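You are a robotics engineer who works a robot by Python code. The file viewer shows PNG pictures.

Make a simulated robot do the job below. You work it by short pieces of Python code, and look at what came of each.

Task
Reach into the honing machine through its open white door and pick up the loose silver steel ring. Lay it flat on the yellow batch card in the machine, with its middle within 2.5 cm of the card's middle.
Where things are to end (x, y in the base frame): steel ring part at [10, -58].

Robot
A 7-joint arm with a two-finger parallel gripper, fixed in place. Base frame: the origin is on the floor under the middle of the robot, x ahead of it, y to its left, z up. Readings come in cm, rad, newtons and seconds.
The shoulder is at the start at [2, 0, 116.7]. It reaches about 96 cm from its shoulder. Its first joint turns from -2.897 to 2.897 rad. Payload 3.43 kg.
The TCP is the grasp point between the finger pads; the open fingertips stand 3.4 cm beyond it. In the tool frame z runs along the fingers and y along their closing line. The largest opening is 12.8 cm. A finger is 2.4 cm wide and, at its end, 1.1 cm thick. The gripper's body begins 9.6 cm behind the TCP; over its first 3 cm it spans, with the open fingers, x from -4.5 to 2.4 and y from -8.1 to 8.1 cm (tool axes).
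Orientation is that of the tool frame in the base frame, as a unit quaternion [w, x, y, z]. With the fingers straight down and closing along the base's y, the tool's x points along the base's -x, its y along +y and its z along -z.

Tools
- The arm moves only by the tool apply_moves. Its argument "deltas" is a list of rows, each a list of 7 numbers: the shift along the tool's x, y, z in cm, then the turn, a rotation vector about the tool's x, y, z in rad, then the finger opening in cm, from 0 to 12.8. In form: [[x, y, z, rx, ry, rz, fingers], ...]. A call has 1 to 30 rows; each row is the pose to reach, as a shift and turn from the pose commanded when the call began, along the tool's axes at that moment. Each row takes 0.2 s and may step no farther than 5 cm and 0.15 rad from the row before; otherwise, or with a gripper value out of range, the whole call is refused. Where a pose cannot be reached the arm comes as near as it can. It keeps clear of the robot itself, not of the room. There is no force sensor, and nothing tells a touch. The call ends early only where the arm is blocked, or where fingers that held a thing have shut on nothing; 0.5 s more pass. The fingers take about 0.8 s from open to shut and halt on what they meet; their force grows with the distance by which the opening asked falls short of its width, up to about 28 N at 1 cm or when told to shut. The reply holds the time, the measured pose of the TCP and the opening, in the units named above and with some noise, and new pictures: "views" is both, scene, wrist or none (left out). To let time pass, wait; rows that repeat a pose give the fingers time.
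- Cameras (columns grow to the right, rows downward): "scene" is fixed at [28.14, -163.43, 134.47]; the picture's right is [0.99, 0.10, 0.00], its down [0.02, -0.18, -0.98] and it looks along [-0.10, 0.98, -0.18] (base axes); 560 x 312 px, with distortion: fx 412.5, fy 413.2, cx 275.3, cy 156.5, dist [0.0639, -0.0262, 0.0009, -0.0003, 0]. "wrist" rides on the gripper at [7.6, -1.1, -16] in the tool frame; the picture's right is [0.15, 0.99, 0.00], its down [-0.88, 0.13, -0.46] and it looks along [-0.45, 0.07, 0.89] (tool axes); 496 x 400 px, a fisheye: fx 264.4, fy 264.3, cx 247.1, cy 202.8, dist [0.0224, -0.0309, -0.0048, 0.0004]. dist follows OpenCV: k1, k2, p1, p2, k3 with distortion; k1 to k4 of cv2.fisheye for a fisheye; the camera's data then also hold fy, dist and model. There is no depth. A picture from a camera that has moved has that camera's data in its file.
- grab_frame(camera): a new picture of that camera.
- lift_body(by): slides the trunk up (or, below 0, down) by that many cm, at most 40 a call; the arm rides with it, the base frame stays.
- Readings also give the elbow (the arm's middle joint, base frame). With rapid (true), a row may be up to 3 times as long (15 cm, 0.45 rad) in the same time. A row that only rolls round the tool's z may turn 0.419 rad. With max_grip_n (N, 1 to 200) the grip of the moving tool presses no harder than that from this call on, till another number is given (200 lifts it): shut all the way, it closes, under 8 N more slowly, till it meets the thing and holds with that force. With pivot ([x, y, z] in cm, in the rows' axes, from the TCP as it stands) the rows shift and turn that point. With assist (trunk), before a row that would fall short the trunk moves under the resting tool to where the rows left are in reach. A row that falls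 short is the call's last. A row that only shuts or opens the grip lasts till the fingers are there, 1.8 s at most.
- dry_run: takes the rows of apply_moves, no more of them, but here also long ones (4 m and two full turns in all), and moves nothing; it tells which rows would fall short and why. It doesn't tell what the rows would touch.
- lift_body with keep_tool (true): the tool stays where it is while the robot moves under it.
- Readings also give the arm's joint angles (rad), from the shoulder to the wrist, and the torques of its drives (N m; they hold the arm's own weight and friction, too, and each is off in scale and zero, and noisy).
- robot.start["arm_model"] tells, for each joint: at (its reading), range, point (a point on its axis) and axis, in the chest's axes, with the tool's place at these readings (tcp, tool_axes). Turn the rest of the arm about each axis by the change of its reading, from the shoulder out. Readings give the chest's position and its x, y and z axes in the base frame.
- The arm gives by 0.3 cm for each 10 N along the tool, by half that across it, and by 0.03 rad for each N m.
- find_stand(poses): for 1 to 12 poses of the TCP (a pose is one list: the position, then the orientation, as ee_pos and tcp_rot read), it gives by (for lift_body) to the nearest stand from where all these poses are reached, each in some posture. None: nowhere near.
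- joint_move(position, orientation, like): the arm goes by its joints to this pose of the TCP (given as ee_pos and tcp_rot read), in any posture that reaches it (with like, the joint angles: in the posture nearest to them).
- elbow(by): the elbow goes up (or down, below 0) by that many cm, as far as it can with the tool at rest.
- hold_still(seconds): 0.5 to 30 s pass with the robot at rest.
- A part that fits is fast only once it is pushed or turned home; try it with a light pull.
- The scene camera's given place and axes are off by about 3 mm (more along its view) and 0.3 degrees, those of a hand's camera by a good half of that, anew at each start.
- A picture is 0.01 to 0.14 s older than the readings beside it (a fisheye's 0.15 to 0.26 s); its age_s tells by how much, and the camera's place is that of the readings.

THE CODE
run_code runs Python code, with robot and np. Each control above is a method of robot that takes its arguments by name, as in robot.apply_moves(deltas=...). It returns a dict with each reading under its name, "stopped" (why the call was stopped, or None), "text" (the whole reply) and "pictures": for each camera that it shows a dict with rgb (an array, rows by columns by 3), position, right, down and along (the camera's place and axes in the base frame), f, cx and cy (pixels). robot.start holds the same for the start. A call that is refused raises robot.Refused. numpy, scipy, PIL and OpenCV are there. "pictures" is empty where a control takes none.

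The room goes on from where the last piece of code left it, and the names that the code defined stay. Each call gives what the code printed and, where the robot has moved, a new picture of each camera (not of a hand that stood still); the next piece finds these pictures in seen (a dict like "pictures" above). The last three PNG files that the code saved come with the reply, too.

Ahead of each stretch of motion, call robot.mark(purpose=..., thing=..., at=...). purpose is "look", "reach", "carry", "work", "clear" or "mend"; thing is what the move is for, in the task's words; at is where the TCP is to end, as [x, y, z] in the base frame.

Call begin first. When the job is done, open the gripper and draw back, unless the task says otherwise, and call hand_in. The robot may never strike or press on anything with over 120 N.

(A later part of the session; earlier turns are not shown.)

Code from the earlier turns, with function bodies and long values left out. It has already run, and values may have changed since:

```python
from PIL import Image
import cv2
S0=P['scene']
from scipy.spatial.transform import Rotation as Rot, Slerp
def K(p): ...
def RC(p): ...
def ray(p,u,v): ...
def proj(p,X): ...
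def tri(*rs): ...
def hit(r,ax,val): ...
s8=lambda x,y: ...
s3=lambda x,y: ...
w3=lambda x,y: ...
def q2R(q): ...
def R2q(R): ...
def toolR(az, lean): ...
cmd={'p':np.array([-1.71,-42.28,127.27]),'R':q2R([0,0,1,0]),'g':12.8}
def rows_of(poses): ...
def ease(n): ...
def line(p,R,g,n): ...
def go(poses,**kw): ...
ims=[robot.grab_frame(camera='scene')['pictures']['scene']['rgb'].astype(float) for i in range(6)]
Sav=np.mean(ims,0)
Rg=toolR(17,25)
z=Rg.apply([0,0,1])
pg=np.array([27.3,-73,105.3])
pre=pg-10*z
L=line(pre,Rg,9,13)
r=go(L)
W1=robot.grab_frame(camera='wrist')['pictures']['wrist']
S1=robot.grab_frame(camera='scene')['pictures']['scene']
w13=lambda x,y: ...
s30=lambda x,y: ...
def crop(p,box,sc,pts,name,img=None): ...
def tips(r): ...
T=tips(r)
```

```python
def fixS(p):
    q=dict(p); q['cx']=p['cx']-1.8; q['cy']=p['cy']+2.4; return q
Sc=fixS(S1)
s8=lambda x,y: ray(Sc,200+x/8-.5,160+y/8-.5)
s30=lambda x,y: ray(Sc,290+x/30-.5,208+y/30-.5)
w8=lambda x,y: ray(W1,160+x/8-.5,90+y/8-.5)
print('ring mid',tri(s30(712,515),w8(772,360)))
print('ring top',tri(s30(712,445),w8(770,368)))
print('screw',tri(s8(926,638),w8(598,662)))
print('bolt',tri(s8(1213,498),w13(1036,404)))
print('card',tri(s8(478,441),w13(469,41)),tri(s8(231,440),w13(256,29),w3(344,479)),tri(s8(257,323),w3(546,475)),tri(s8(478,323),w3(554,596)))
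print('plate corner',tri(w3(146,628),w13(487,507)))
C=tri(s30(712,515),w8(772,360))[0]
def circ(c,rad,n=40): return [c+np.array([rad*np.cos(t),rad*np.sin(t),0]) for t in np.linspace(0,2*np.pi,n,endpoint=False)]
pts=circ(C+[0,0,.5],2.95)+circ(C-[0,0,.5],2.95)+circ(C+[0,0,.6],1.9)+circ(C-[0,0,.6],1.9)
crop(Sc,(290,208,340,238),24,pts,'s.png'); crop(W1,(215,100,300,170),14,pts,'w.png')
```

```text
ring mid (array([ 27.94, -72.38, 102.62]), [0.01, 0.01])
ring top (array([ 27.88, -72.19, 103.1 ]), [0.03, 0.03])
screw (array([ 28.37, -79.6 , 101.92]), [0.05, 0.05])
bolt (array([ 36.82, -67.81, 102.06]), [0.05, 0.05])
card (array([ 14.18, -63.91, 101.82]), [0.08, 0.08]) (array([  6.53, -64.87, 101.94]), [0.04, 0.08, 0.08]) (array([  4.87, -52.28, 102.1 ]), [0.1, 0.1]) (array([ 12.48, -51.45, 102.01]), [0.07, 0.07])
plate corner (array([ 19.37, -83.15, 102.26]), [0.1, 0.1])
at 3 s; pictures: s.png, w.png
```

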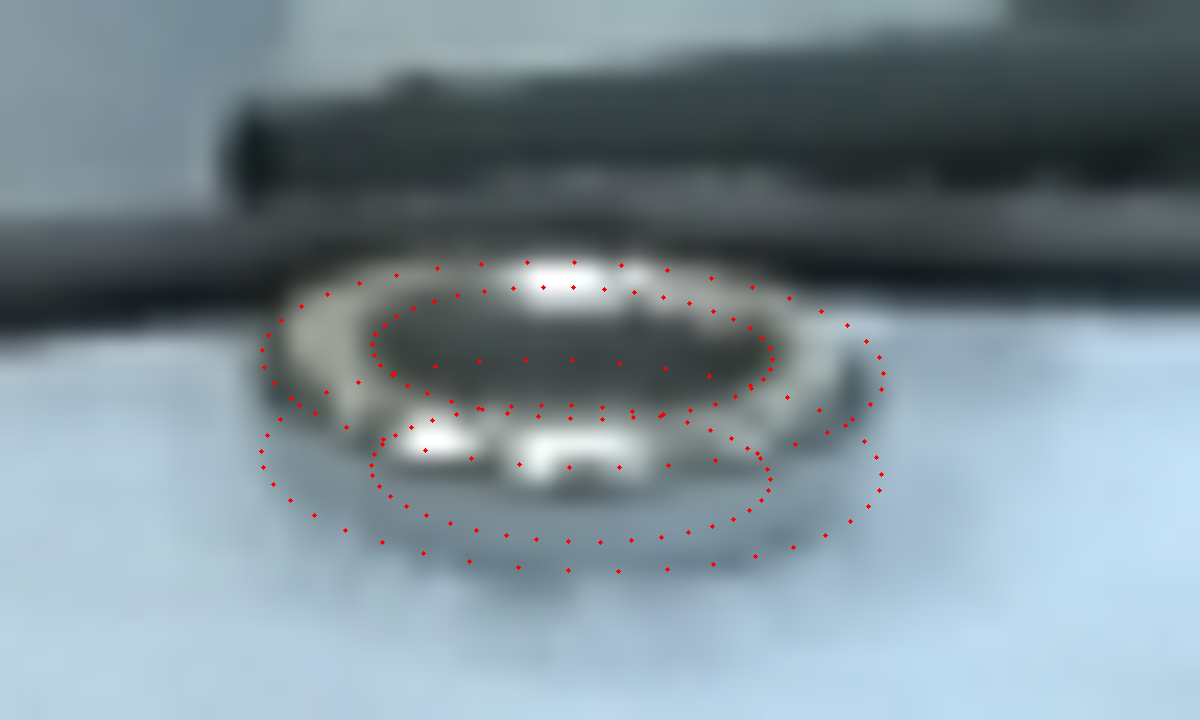

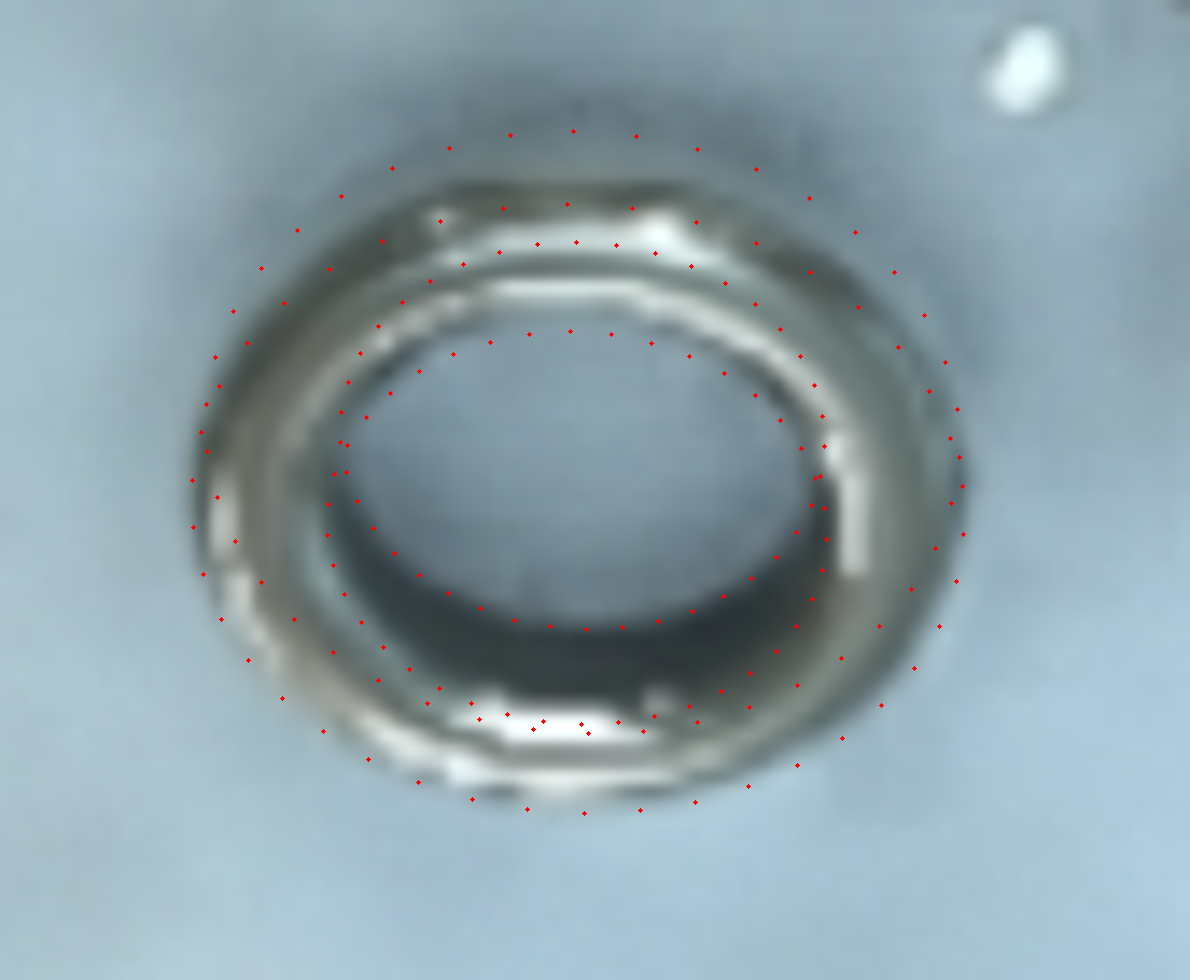

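```python
C=np.array([27.92,-72.3,102.6])
az=17; rad=np.array([np.sin(np.radians(az)),-np.cos(np.radians(az)),0])
Rg=toolR(az,20); pg=C-0.85*rad; pg[2]=105.78
L=line(pg,Rg,9,7)
d=robot.dry_run(deltas=rows_of(L))['text']; print(d)
if d.startswith('every'):
    robot.mark(purpose='reach',thing='steel ring',at=[float(v) for v in pg])
    r=go(L)
    W2=robot.grab_frame(camera='wrist')['pictures']['wrist']
    S2=fixS(robot.grab_frame(camera='scene')['pictures']['scene'])
    pts=circ(C+[0,0,.3],2.95)+tips(r)
    crop(S2,(275,190,355,245),16,pts,'s.png'); crop(W2,(150,100,350,240),7,pts,'w.png')
```

```text
every row is in reach
clock: 5.3
ee_pos: [27.78, -71.41, 105.67]
tcp_rot: [0.141, 0.586, 0.791, -0.103]
finger_gap: 9.09
joint angles: [1.152, 1.009, -0.182, 0.775, 0.164, 1.016, -0.01]
joint torques: [-0.8, -23.86, -1.19, -8.63, -0.02, -0.36, -0.08]
elbow: [14.52, -29.84, 133.0]
joints allow a turn about the tool's z of: [3.142, -3.316]
trunk travel left (down, up): [-23.1, 9.3]
chest position: [0.02, 0.01, 116.71]
chest axes: [[1.0, 0.0, 0.0], [0.0, 1.0, 0.0], [0.0, 0.0, 1.0]]
stopped None cmd [ 27.67 -71.49 105.78] [ 0.14  0.59  0.79 -0.1 ]
at 5 s; pictures: scene, wrist, s.png, w.png
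```

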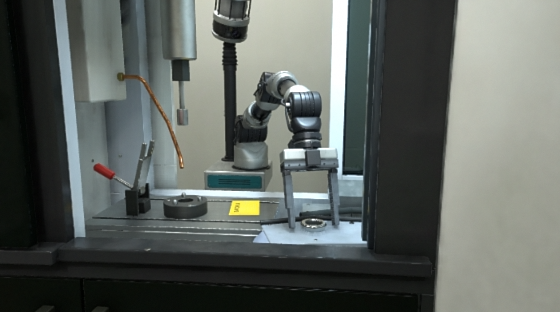

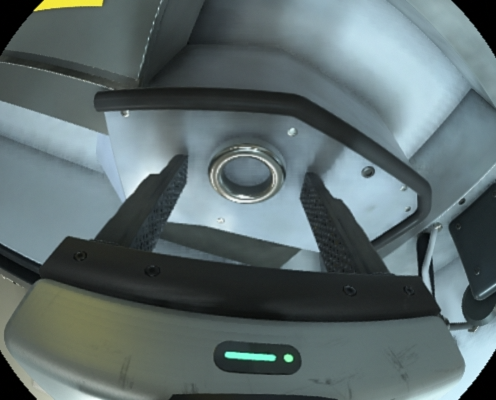

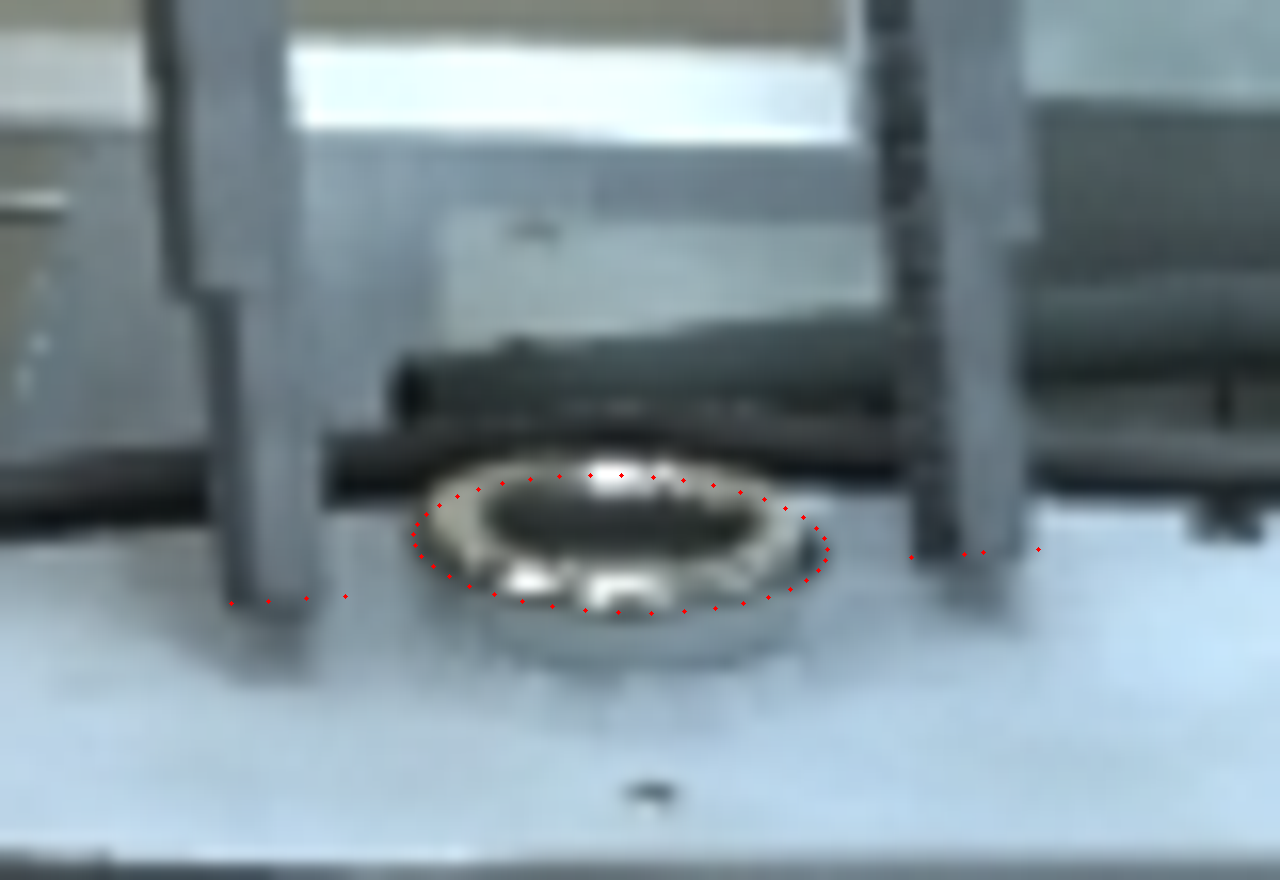

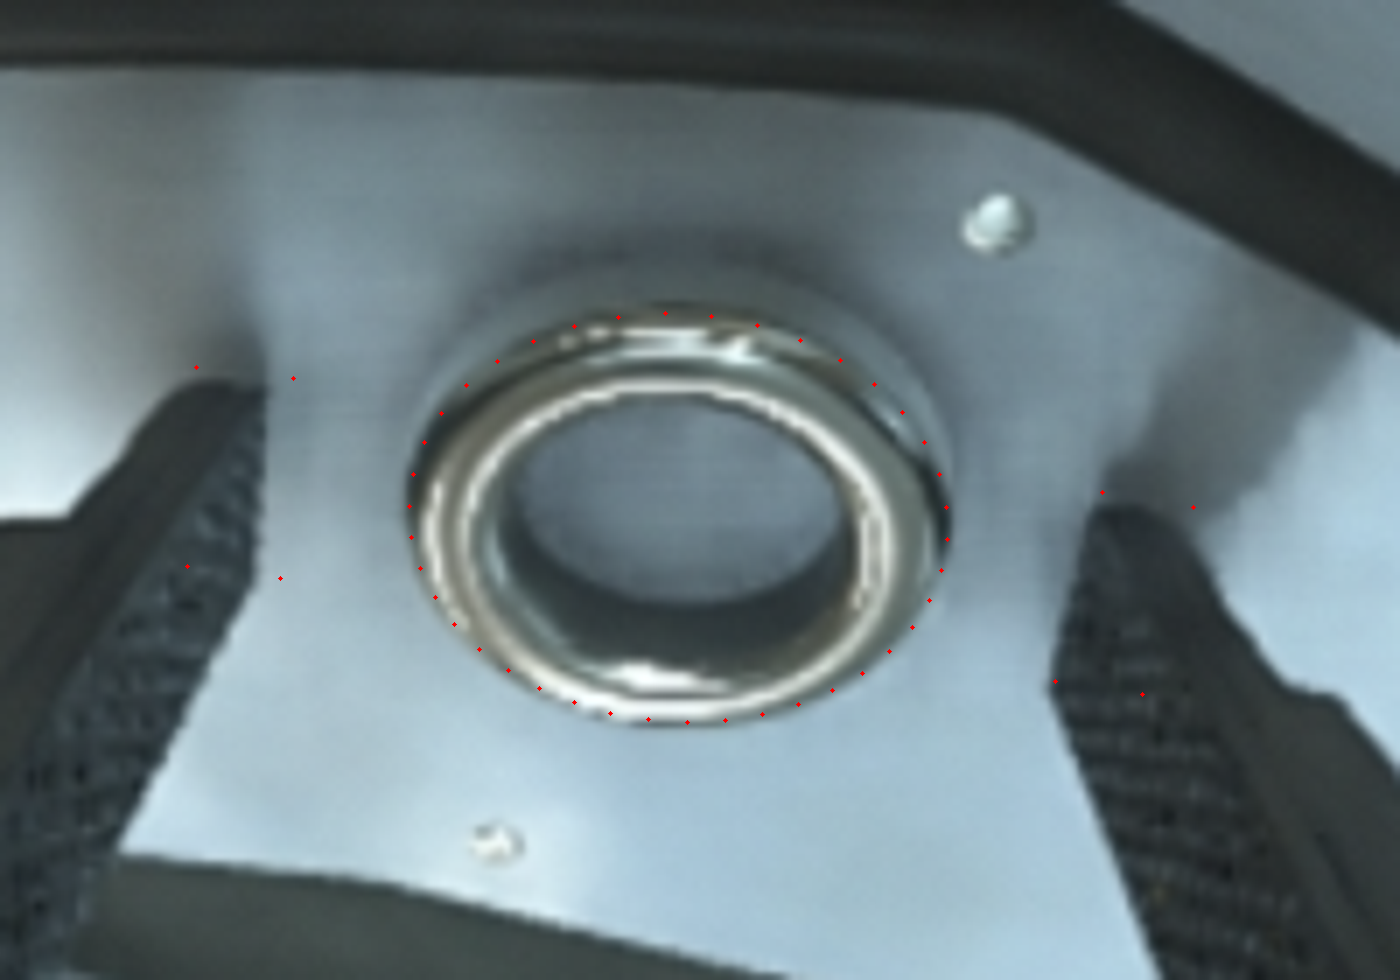

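```python
r=go([(pg,Rg,4.0)])
W3=robot.grab_frame(camera='wrist')['pictures']['wrist']
S3=fixS(robot.grab_frame(camera='scene')['pictures']['scene'])
pts=circ(C+[0,0,.3],2.95)
crop(S3,(275,190,355,245),16,pts,'s.png'); crop(W3,(150,100,350,240),7,pts,'w.png')
```

```text
clock: 5.8
ee_pos: [27.75, -71.41, 105.67]
tcp_rot: [0.141, 0.586, 0.791, -0.102]
finger_gap: 5.96
joint angles: [1.154, 1.009, -0.182, 0.777, 0.166, 1.014, -0.01]
joint torques: [0.38, -24.06, -1.27, -8.03, -0.07, -0.25, -0.14]
elbow: [14.43, -29.8, 132.81]
joints allow a turn about the tool's z of: [3.142, -3.316]
trunk travel left (down, up): [-23.1, 9.3]
chest position: [0.03, 0.01, 116.71]
chest axes: [[1.0, 0.0, -0.0001], [0.0, 1.0, 0.0], [0.0001, 0.0, 1.0]]
stopped None cmd [ 27.67 -71.49 105.78] [ 0.14  0.59  0.79 -0.1 ]
at 6 s; pictures: scene, wrist, s.png, w.png
```

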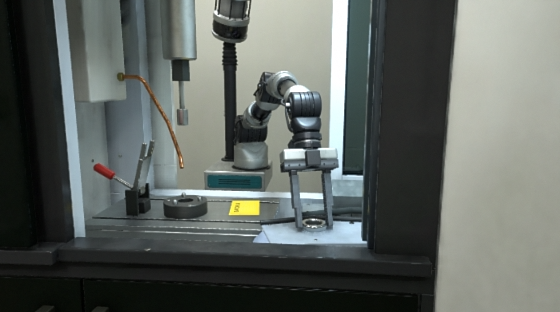

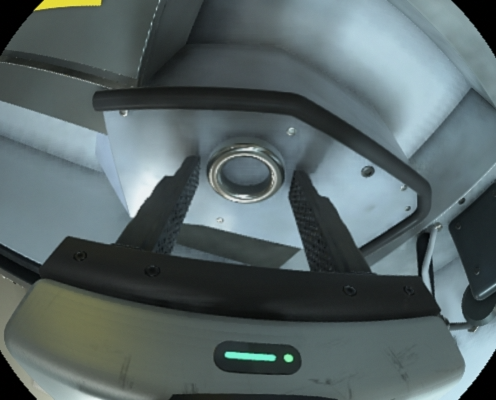

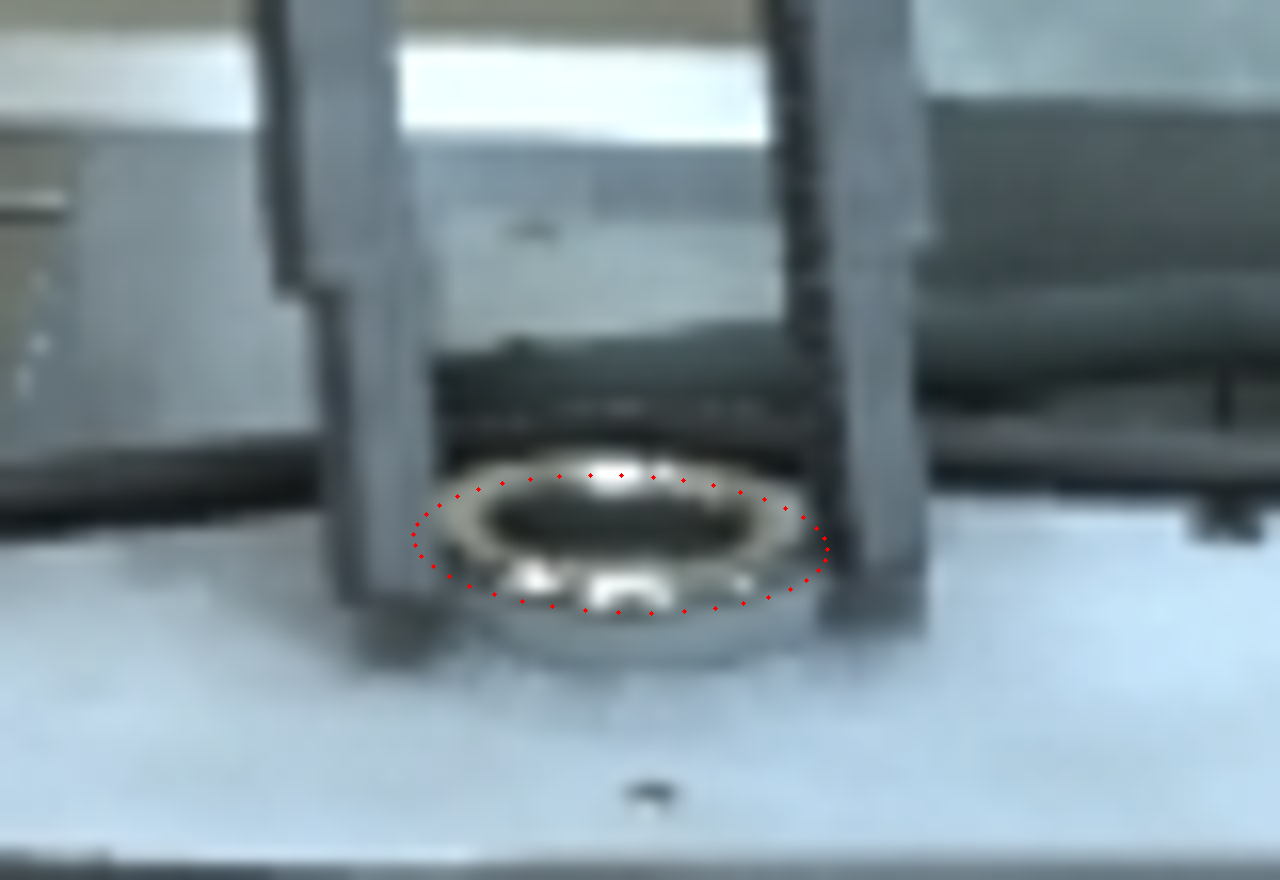

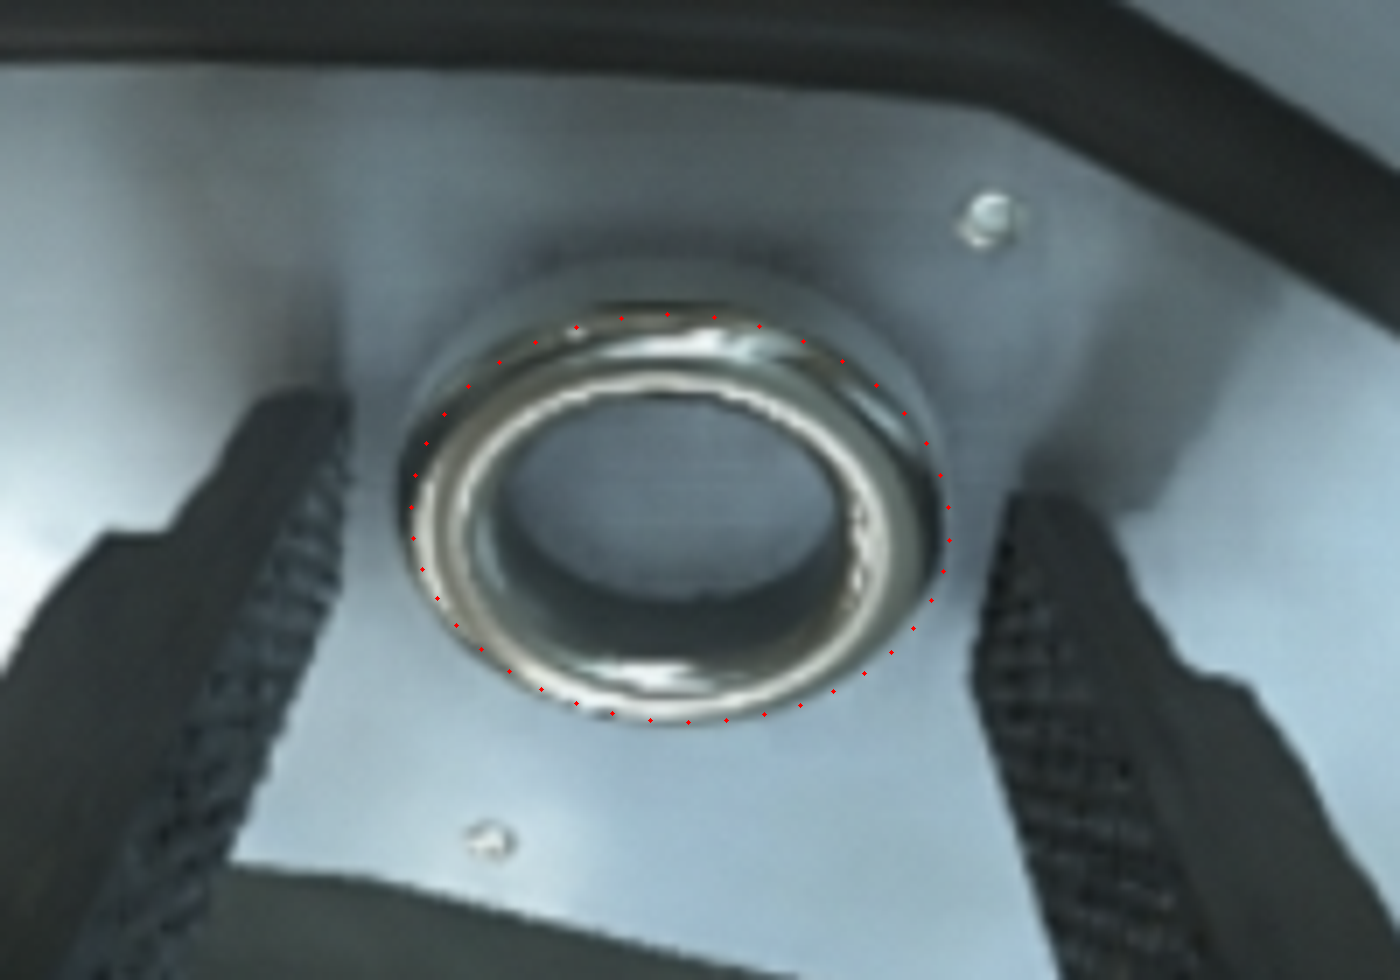

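```python
def bez(P,R,g,n):
    P=[np.array(p,float) for p in P]; t=np.linspace(0,1,400)[:,None]
    B=(1-t)**3*P[0]+3*(1-t)**2*t*P[1]+3*(1-t)*t*t*P[2]+t**3*P[3]
    s=np.r_[0,np.cumsum(np.linalg.norm(np.diff(B,axis=0),axis=1))]; s/=s[-1]
    sl=Slerp([0,1],Rot.concatenate([cmd['R'],R]))
    return [(np.array([np.interp(e,s,B[:,k]) for k in range(3)]),sl(min(e,1.)),g) for e in ease(n)]
card=np.array([9.6,-58.1,102.0])
az2=9; rad2=np.array([np.sin(np.radians(az2)),-np.cos(np.radians(az2)),0])
Rp=toolR(az2,20); pp=card-0.9*rad2; pp[2]=105.78
up=np.array([0,0,1.])
L=bez([pg,pg+8*up-0.5*rad,pp+8*up,pp+2.5*up],Rp,4.0,14)
d=robot.dry_run(deltas=rows_of(L))['text']; print(d)
if d.startswith('every'):
    robot.mark(purpose='carry',thing='steel ring',at=[float(v) for v in pp])
    r=go(L)
    W4=robot.grab_frame(camera='wrist')['pictures']['wrist']
    S4=fixS(robot.grab_frame(camera='scene')['pictures']['scene'])
    pts=circ(card+[0,0,3.4],2.95)+[card]
    crop(S4,(205,170,285,225),16,pts,'s.png'); crop(W4,(150,60,350,240),7,pts,'w.png')
```

```text
every row is in reach
clock: 9.1
ee_pos: [9.27, -57.14, 108.32]
tcp_rot: [0.132, 0.64, 0.749, -0.112]
finger_gap: 5.91
joint angles: [1.29, 0.424, -0.201, 1.737, 0.166, 0.646, -0.161]
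joint torques: [0.06, -17.03, -0.63, -8.21, -0.01, -0.6, -0.06]
elbow: [6.29, -17.49, 148.04]
joints allow a turn about the tool's z of: [3.84, -3.665]
trunk travel left (down, up): [-23.1, 9.3]
chest position: [0.02, -0.0, 116.7]
chest axes: [[1.0, 0.0, 0.0], [0.0, 1.0, 0.0001], [0.0, -0.0001, 1.0]]
stopped None cmd [  9.46 -57.21 108.28] [ 0.13  0.64  0.75 -0.11]
at 9 s; pictures: scene, wrist, s.png, w.png
```

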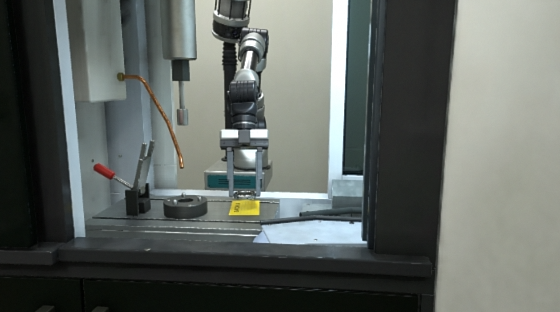

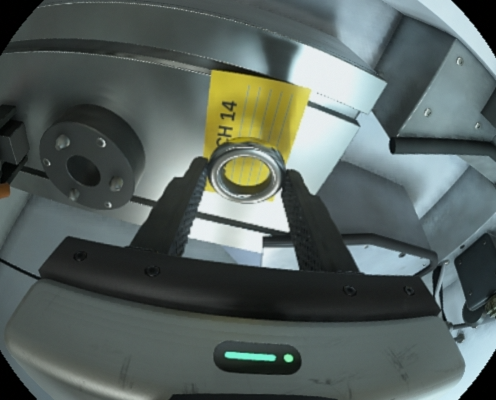

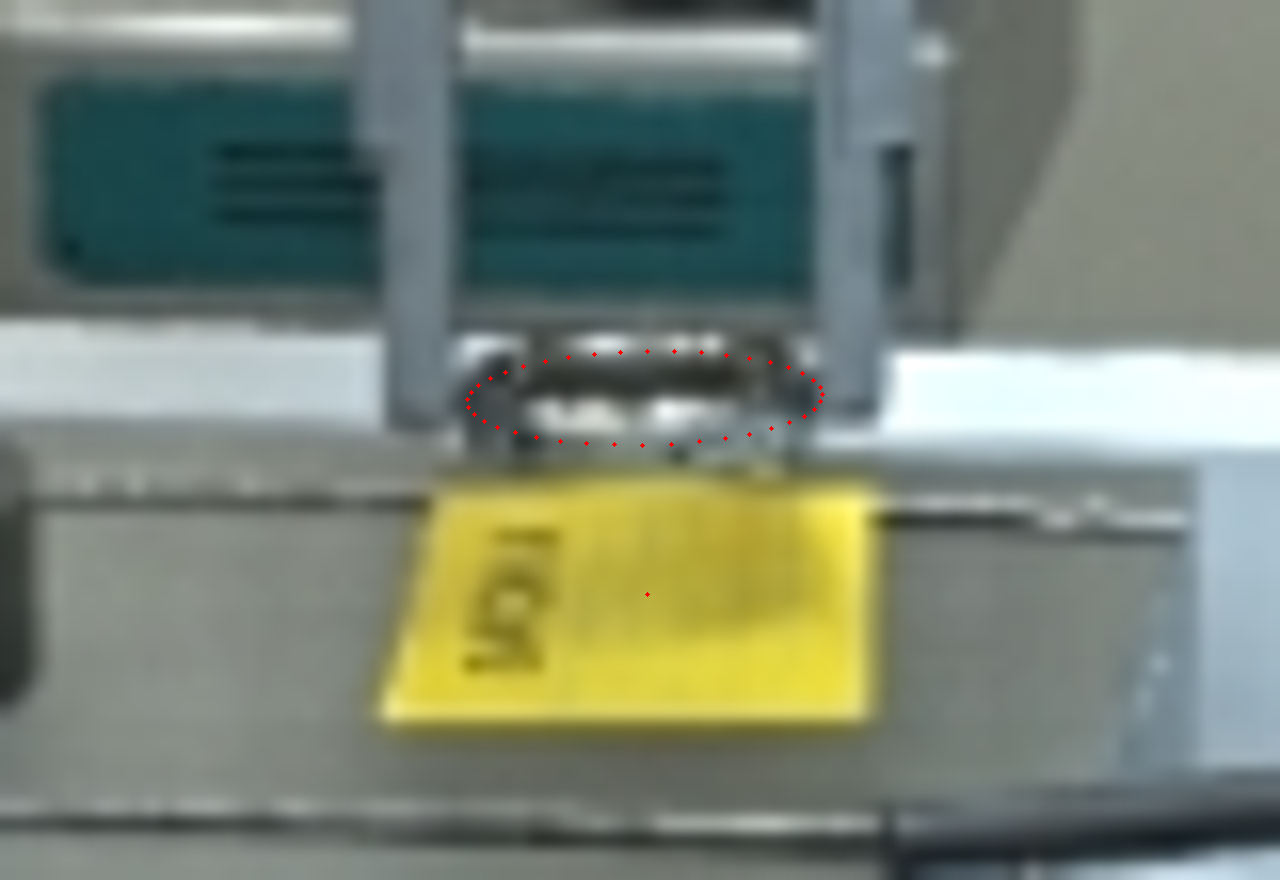

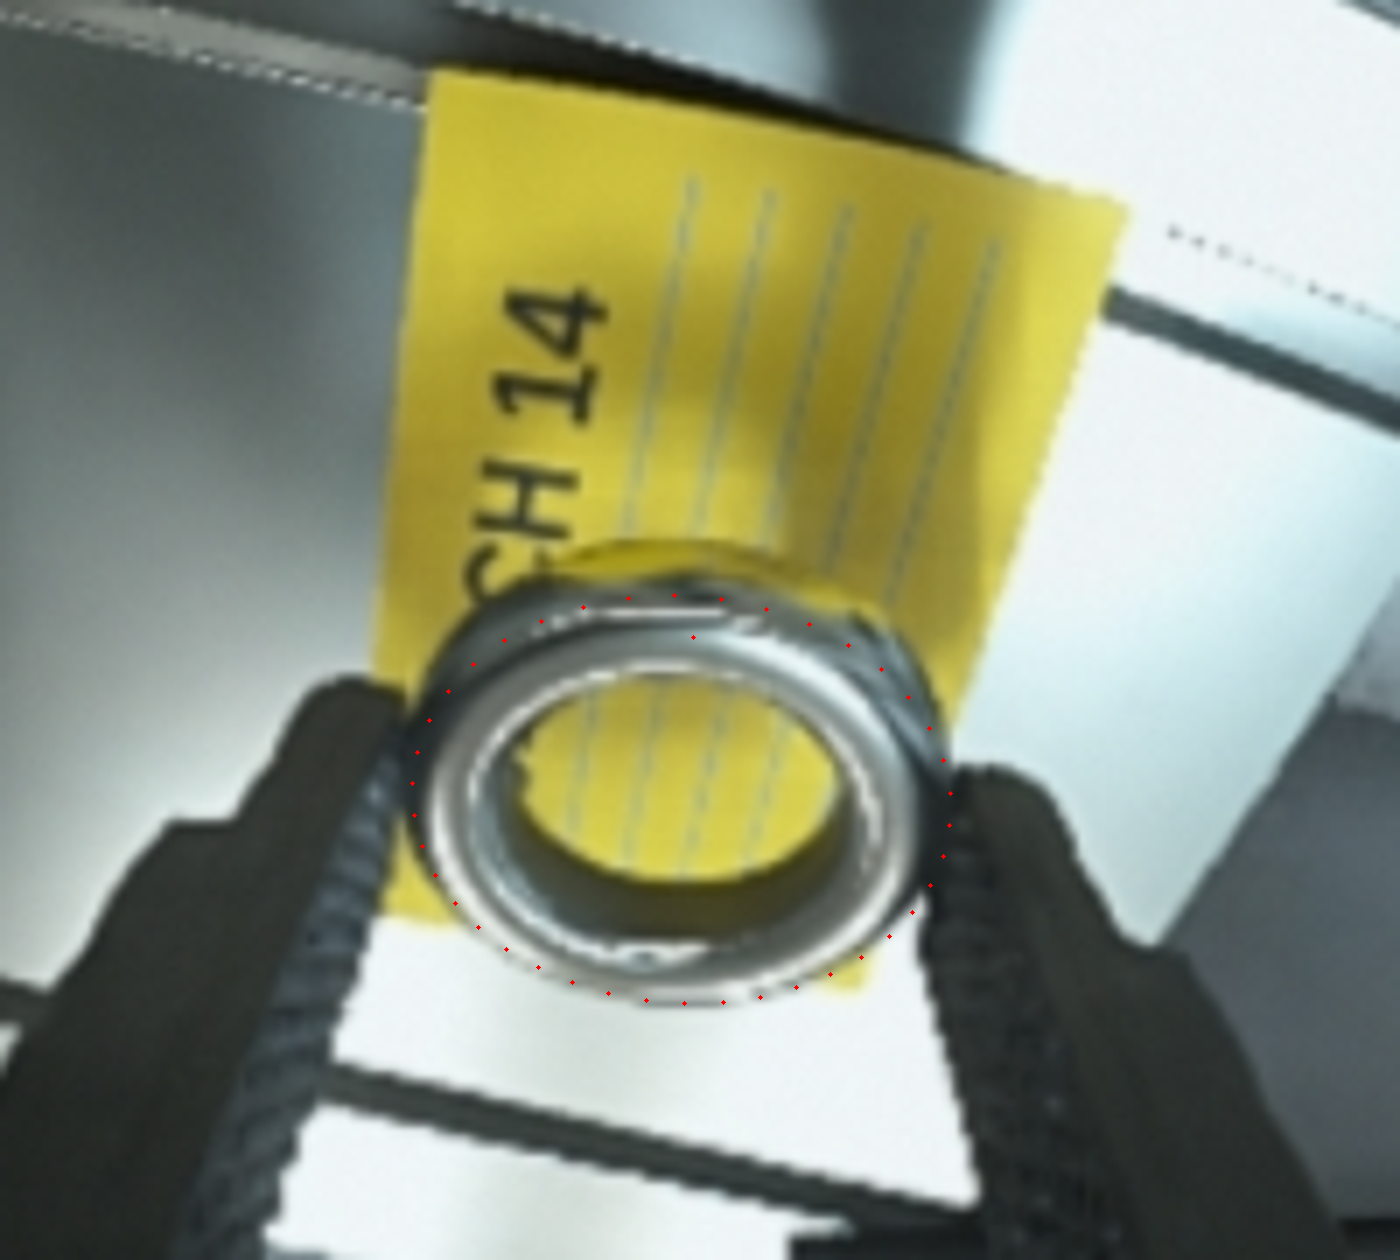

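```python
w7=lambda x,y: ray(W4,150+x/7-.5,60+y/7-.5)
s16=lambda x,y: ray(S4,205+x/16-.5,170+y/16-.5)
cs=[tri(w7(430,68),s16(437,485),w3(546,475)),tri(w7(1132,205),s16(875,485),w3(554,596)),tri(w7(862,992),s16(875,722),w13(469,41)),tri(s16(378,722),w13(256,29),w3(344,479))]
for c in cs: print(c)
print(np.mean([c[0] for c in cs],0))
w27=lambda x,y: ray(W2,150+x/7-.5,100+y/7-.5)
print('plate screw',tri(s8(926,638),w8(598,662),w27(495,842)))
```

```text
(array([  4.88, -52.11, 102.04]), [0.19, 0.08, 0.19])
(array([ 12.4 , -51.26, 101.96]), [0.22, 0.11, 0.21])
(array([ 14.09, -63.83, 101.68]), [0.19, 0.17, 0.13])
(array([  6.51, -64.88, 101.92]), [0.07, 0.07, 0.11])
[  9.47 -58.02 101.9 ]
plate screw (array([ 28.36, -79.53, 101.89]), [0.06, 0.08, 0.08])
at 9 s; pictures: none, as the robot has not moved
```

```python
pp=np.array([9.52,-57.2,105.64])
robot.mark(purpose='carry',thing='steel ring',at=[float(v) for v in pp])
r=go(line(pp,Rp,4.0,4))
W5=robot.grab_frame(camera='wrist')['pictures']['wrist']
S5=fixS(robot.grab_frame(camera='scene')['pictures']['scene'])
card=np.array([9.5,-58.05,101.9])
pts=circ(card+[0,0,.9],2.95)+[card]
crop(S5,(205,170,285,225),16,pts,'s.png'); crop(W5,(150,60,350,240),7,pts,'w.png')
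```

```text
clock: 10.2
ee_pos: [9.47, -57.23, 105.86]
tcp_rot: [0.134, 0.639, 0.749, -0.111]
finger_gap: 5.91
joint angles: [1.297, 0.459, -0.19, 1.765, 0.183, 0.583, -0.175]
joint torques: [0.15, -16.87, -0.82, -7.15, 0.08, -0.3, -0.17]
elbow: [6.62, -18.97, 147.44]
joints allow a turn about the tool's z of: [3.84, -3.84]
trunk travel left (down, up): [-23.1, 9.3]
chest position: [0.02, 0.01, 116.7]
chest axes: [[1.0, 0.0, 0.0], [0.0, 1.0, 0.0], [0.0, 0.0, 1.0]]
stopped None cmd [  9.52 -57.2  105.64] [ 0.13  0.64  0.75 -0.11]
at 10 s; pictures: scene, wrist, s.png, w.png
```

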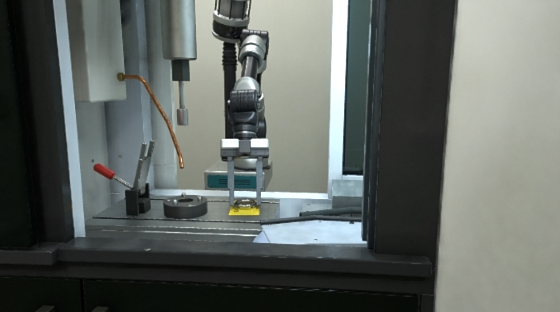

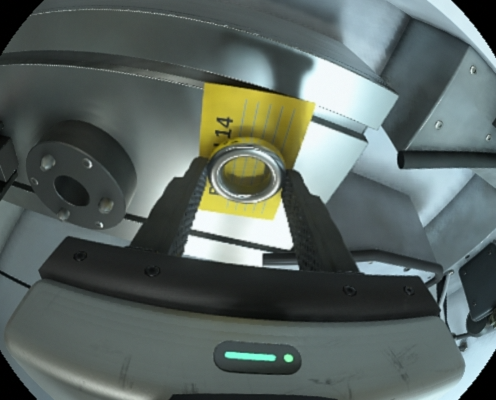

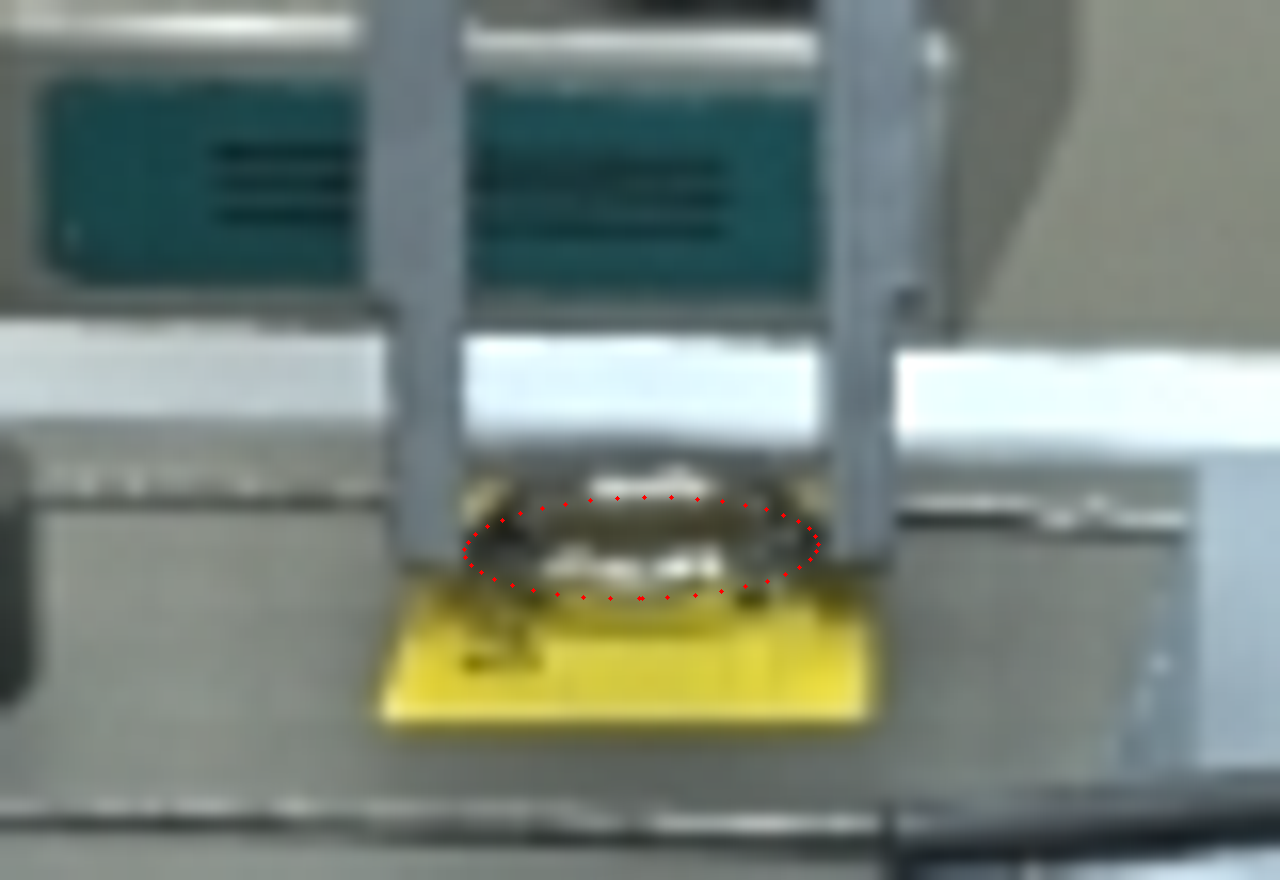

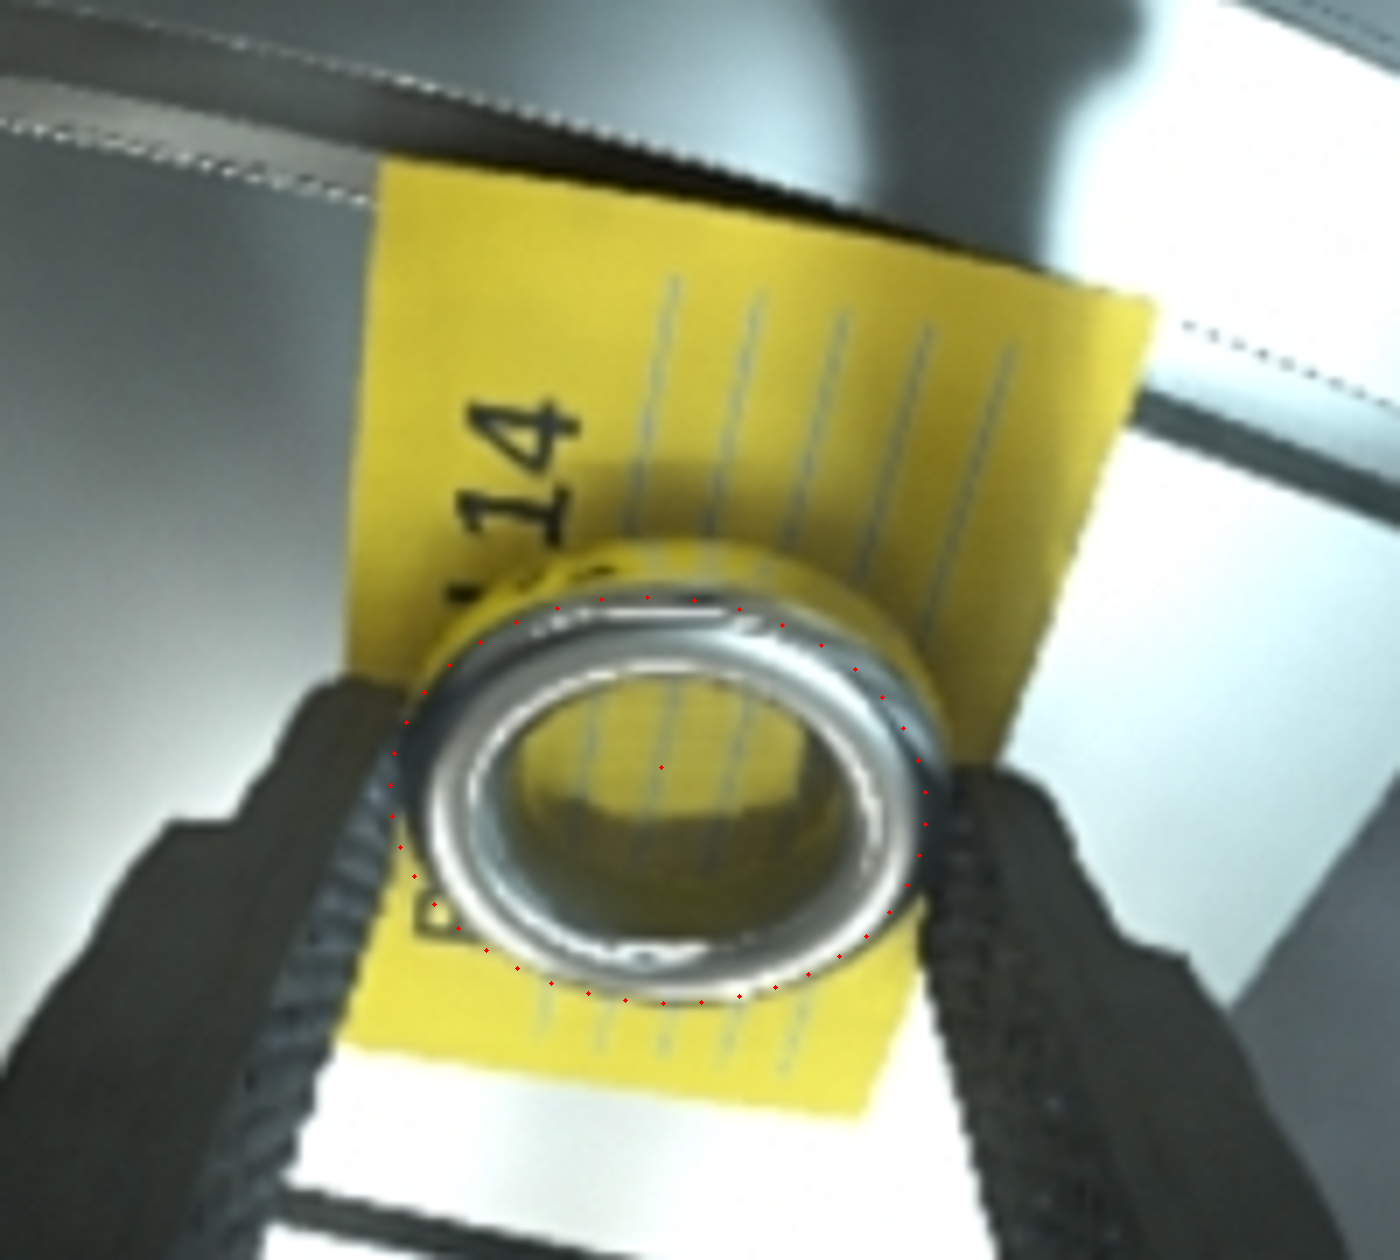

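```python
pe=np.array([8.0,-45.0,120.0])
L=bez([pp,pp+6*up,pe+np.array([.5,-4,-3]),pe],Rp,8.5,9)
d=robot.dry_run(deltas=rows_of([(pp,Rp,8.5)]+L))['text']; print(d)
if d.startswith('every'):
    robot.mark(purpose='clear',thing='steel ring',at=[float(v) for v in pe])
    r=go([(pp,Rp,8.5)]+L)
    W6=robot.grab_frame(camera='wrist')['pictures']['wrist']
    S6=fixS(robot.grab_frame(camera='scene')['pictures']['scene'])
    pts=circ(card+[0,0,.9],2.95)+[card]+[c[0] for c in cs]
    crop(S6,(205,170,285,225),16,pts,'s.png'); crop(W6,(170,70,330,220),7,pts,'w.png')
```

```text
every row is in reach
clock: 13.0
ee_pos: [7.88, -44.99, 120.01]
tcp_rot: [0.134, 0.64, 0.748, -0.112]
finger_gap: 8.53
joint angles: [1.192, -0.023, -0.253, 1.96, 0.01, 0.853, -0.037]
joint torques: [-0.61, -8.36, -0.03, -8.39, 0.0, -0.26, -0.08]
elbow: [2.27, -2.95, 152.95]
joints allow a turn about the tool's z of: [2.967, -2.967]
trunk travel left (down, up): [-23.1, 9.3]
chest position: [0.02, 0.01, 116.7]
chest axes: [[1.0, 0.0, 0.0], [0.0, 1.0, 0.0], [0.0, 0.0, 1.0]]
stopped None cmd [  8. -45. 120.] [ 0.13  0.64  0.75 -0.11]
at 13 s; pictures: scene, wrist, s.png, w.png
```

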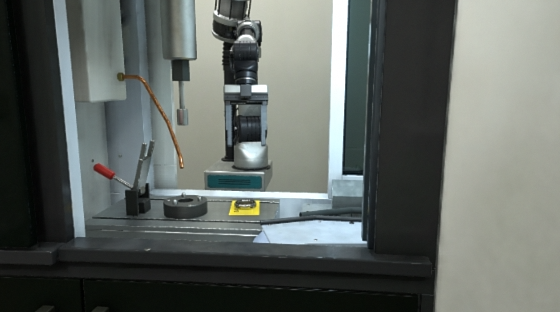

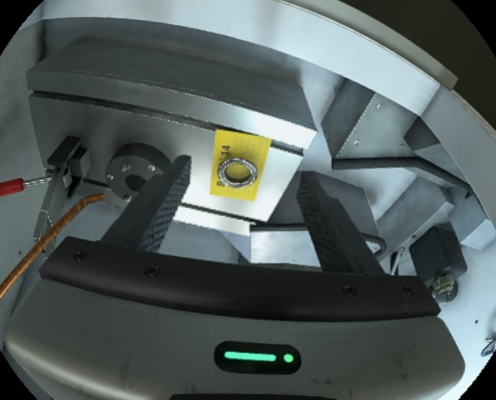

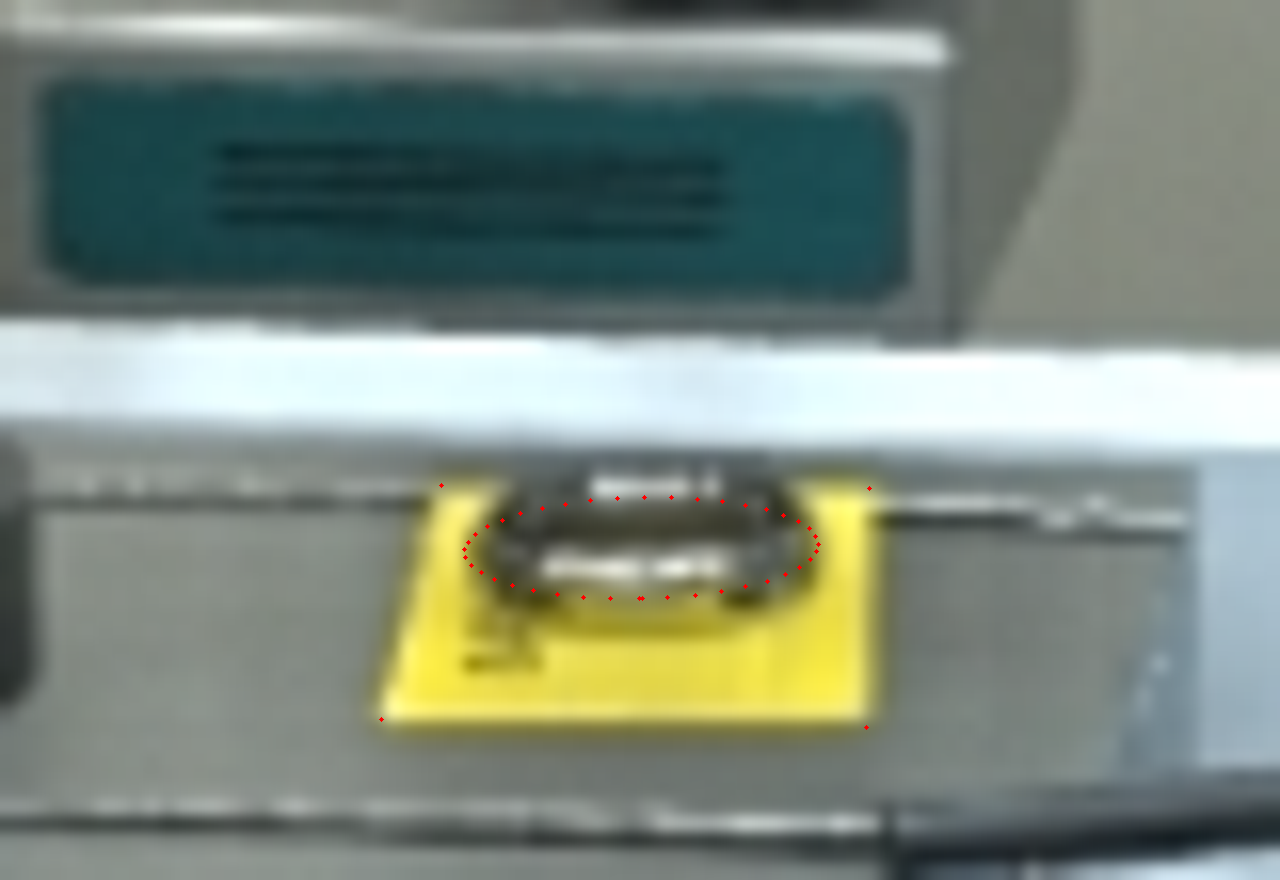

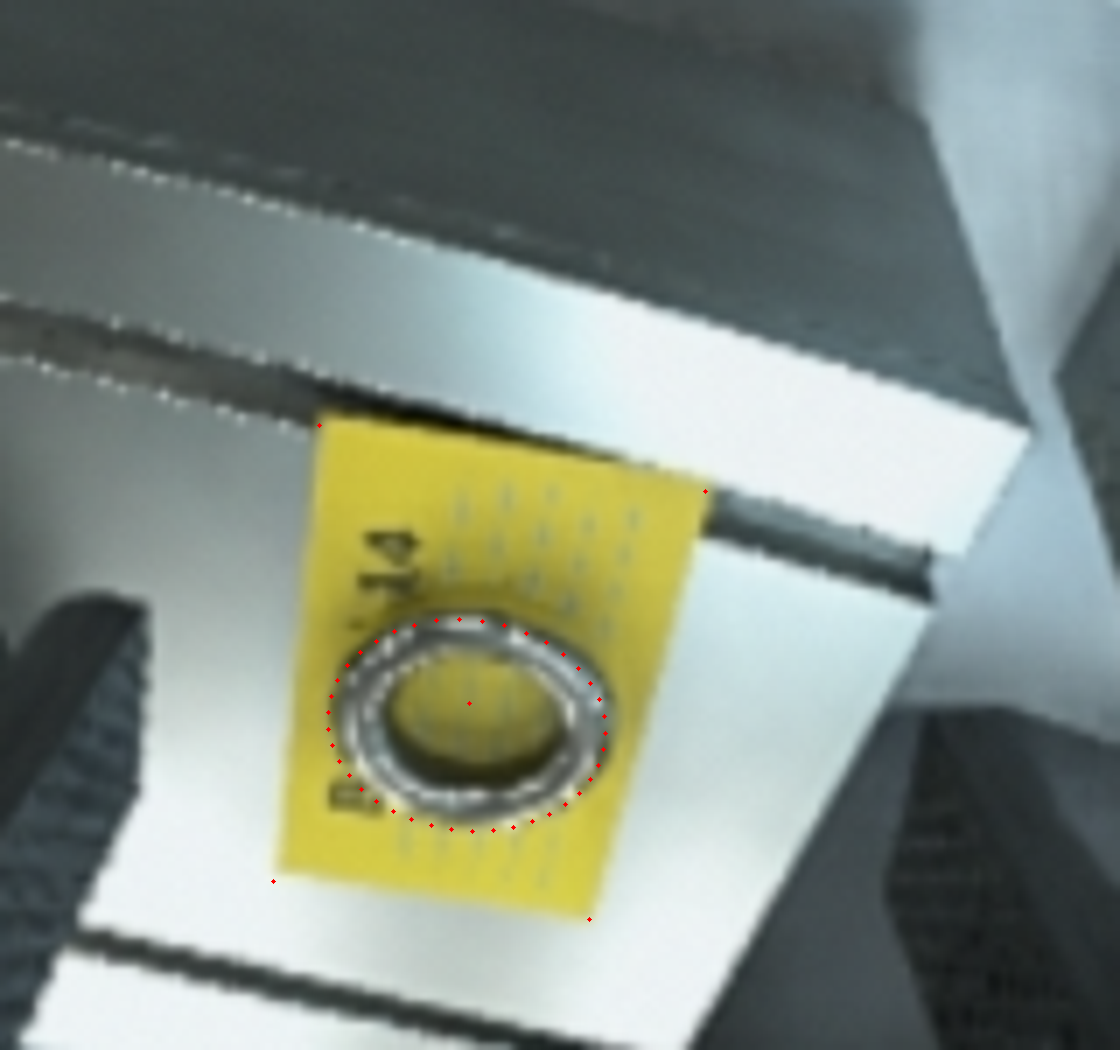

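Request:
hand_in()

```text
Handed in.
```

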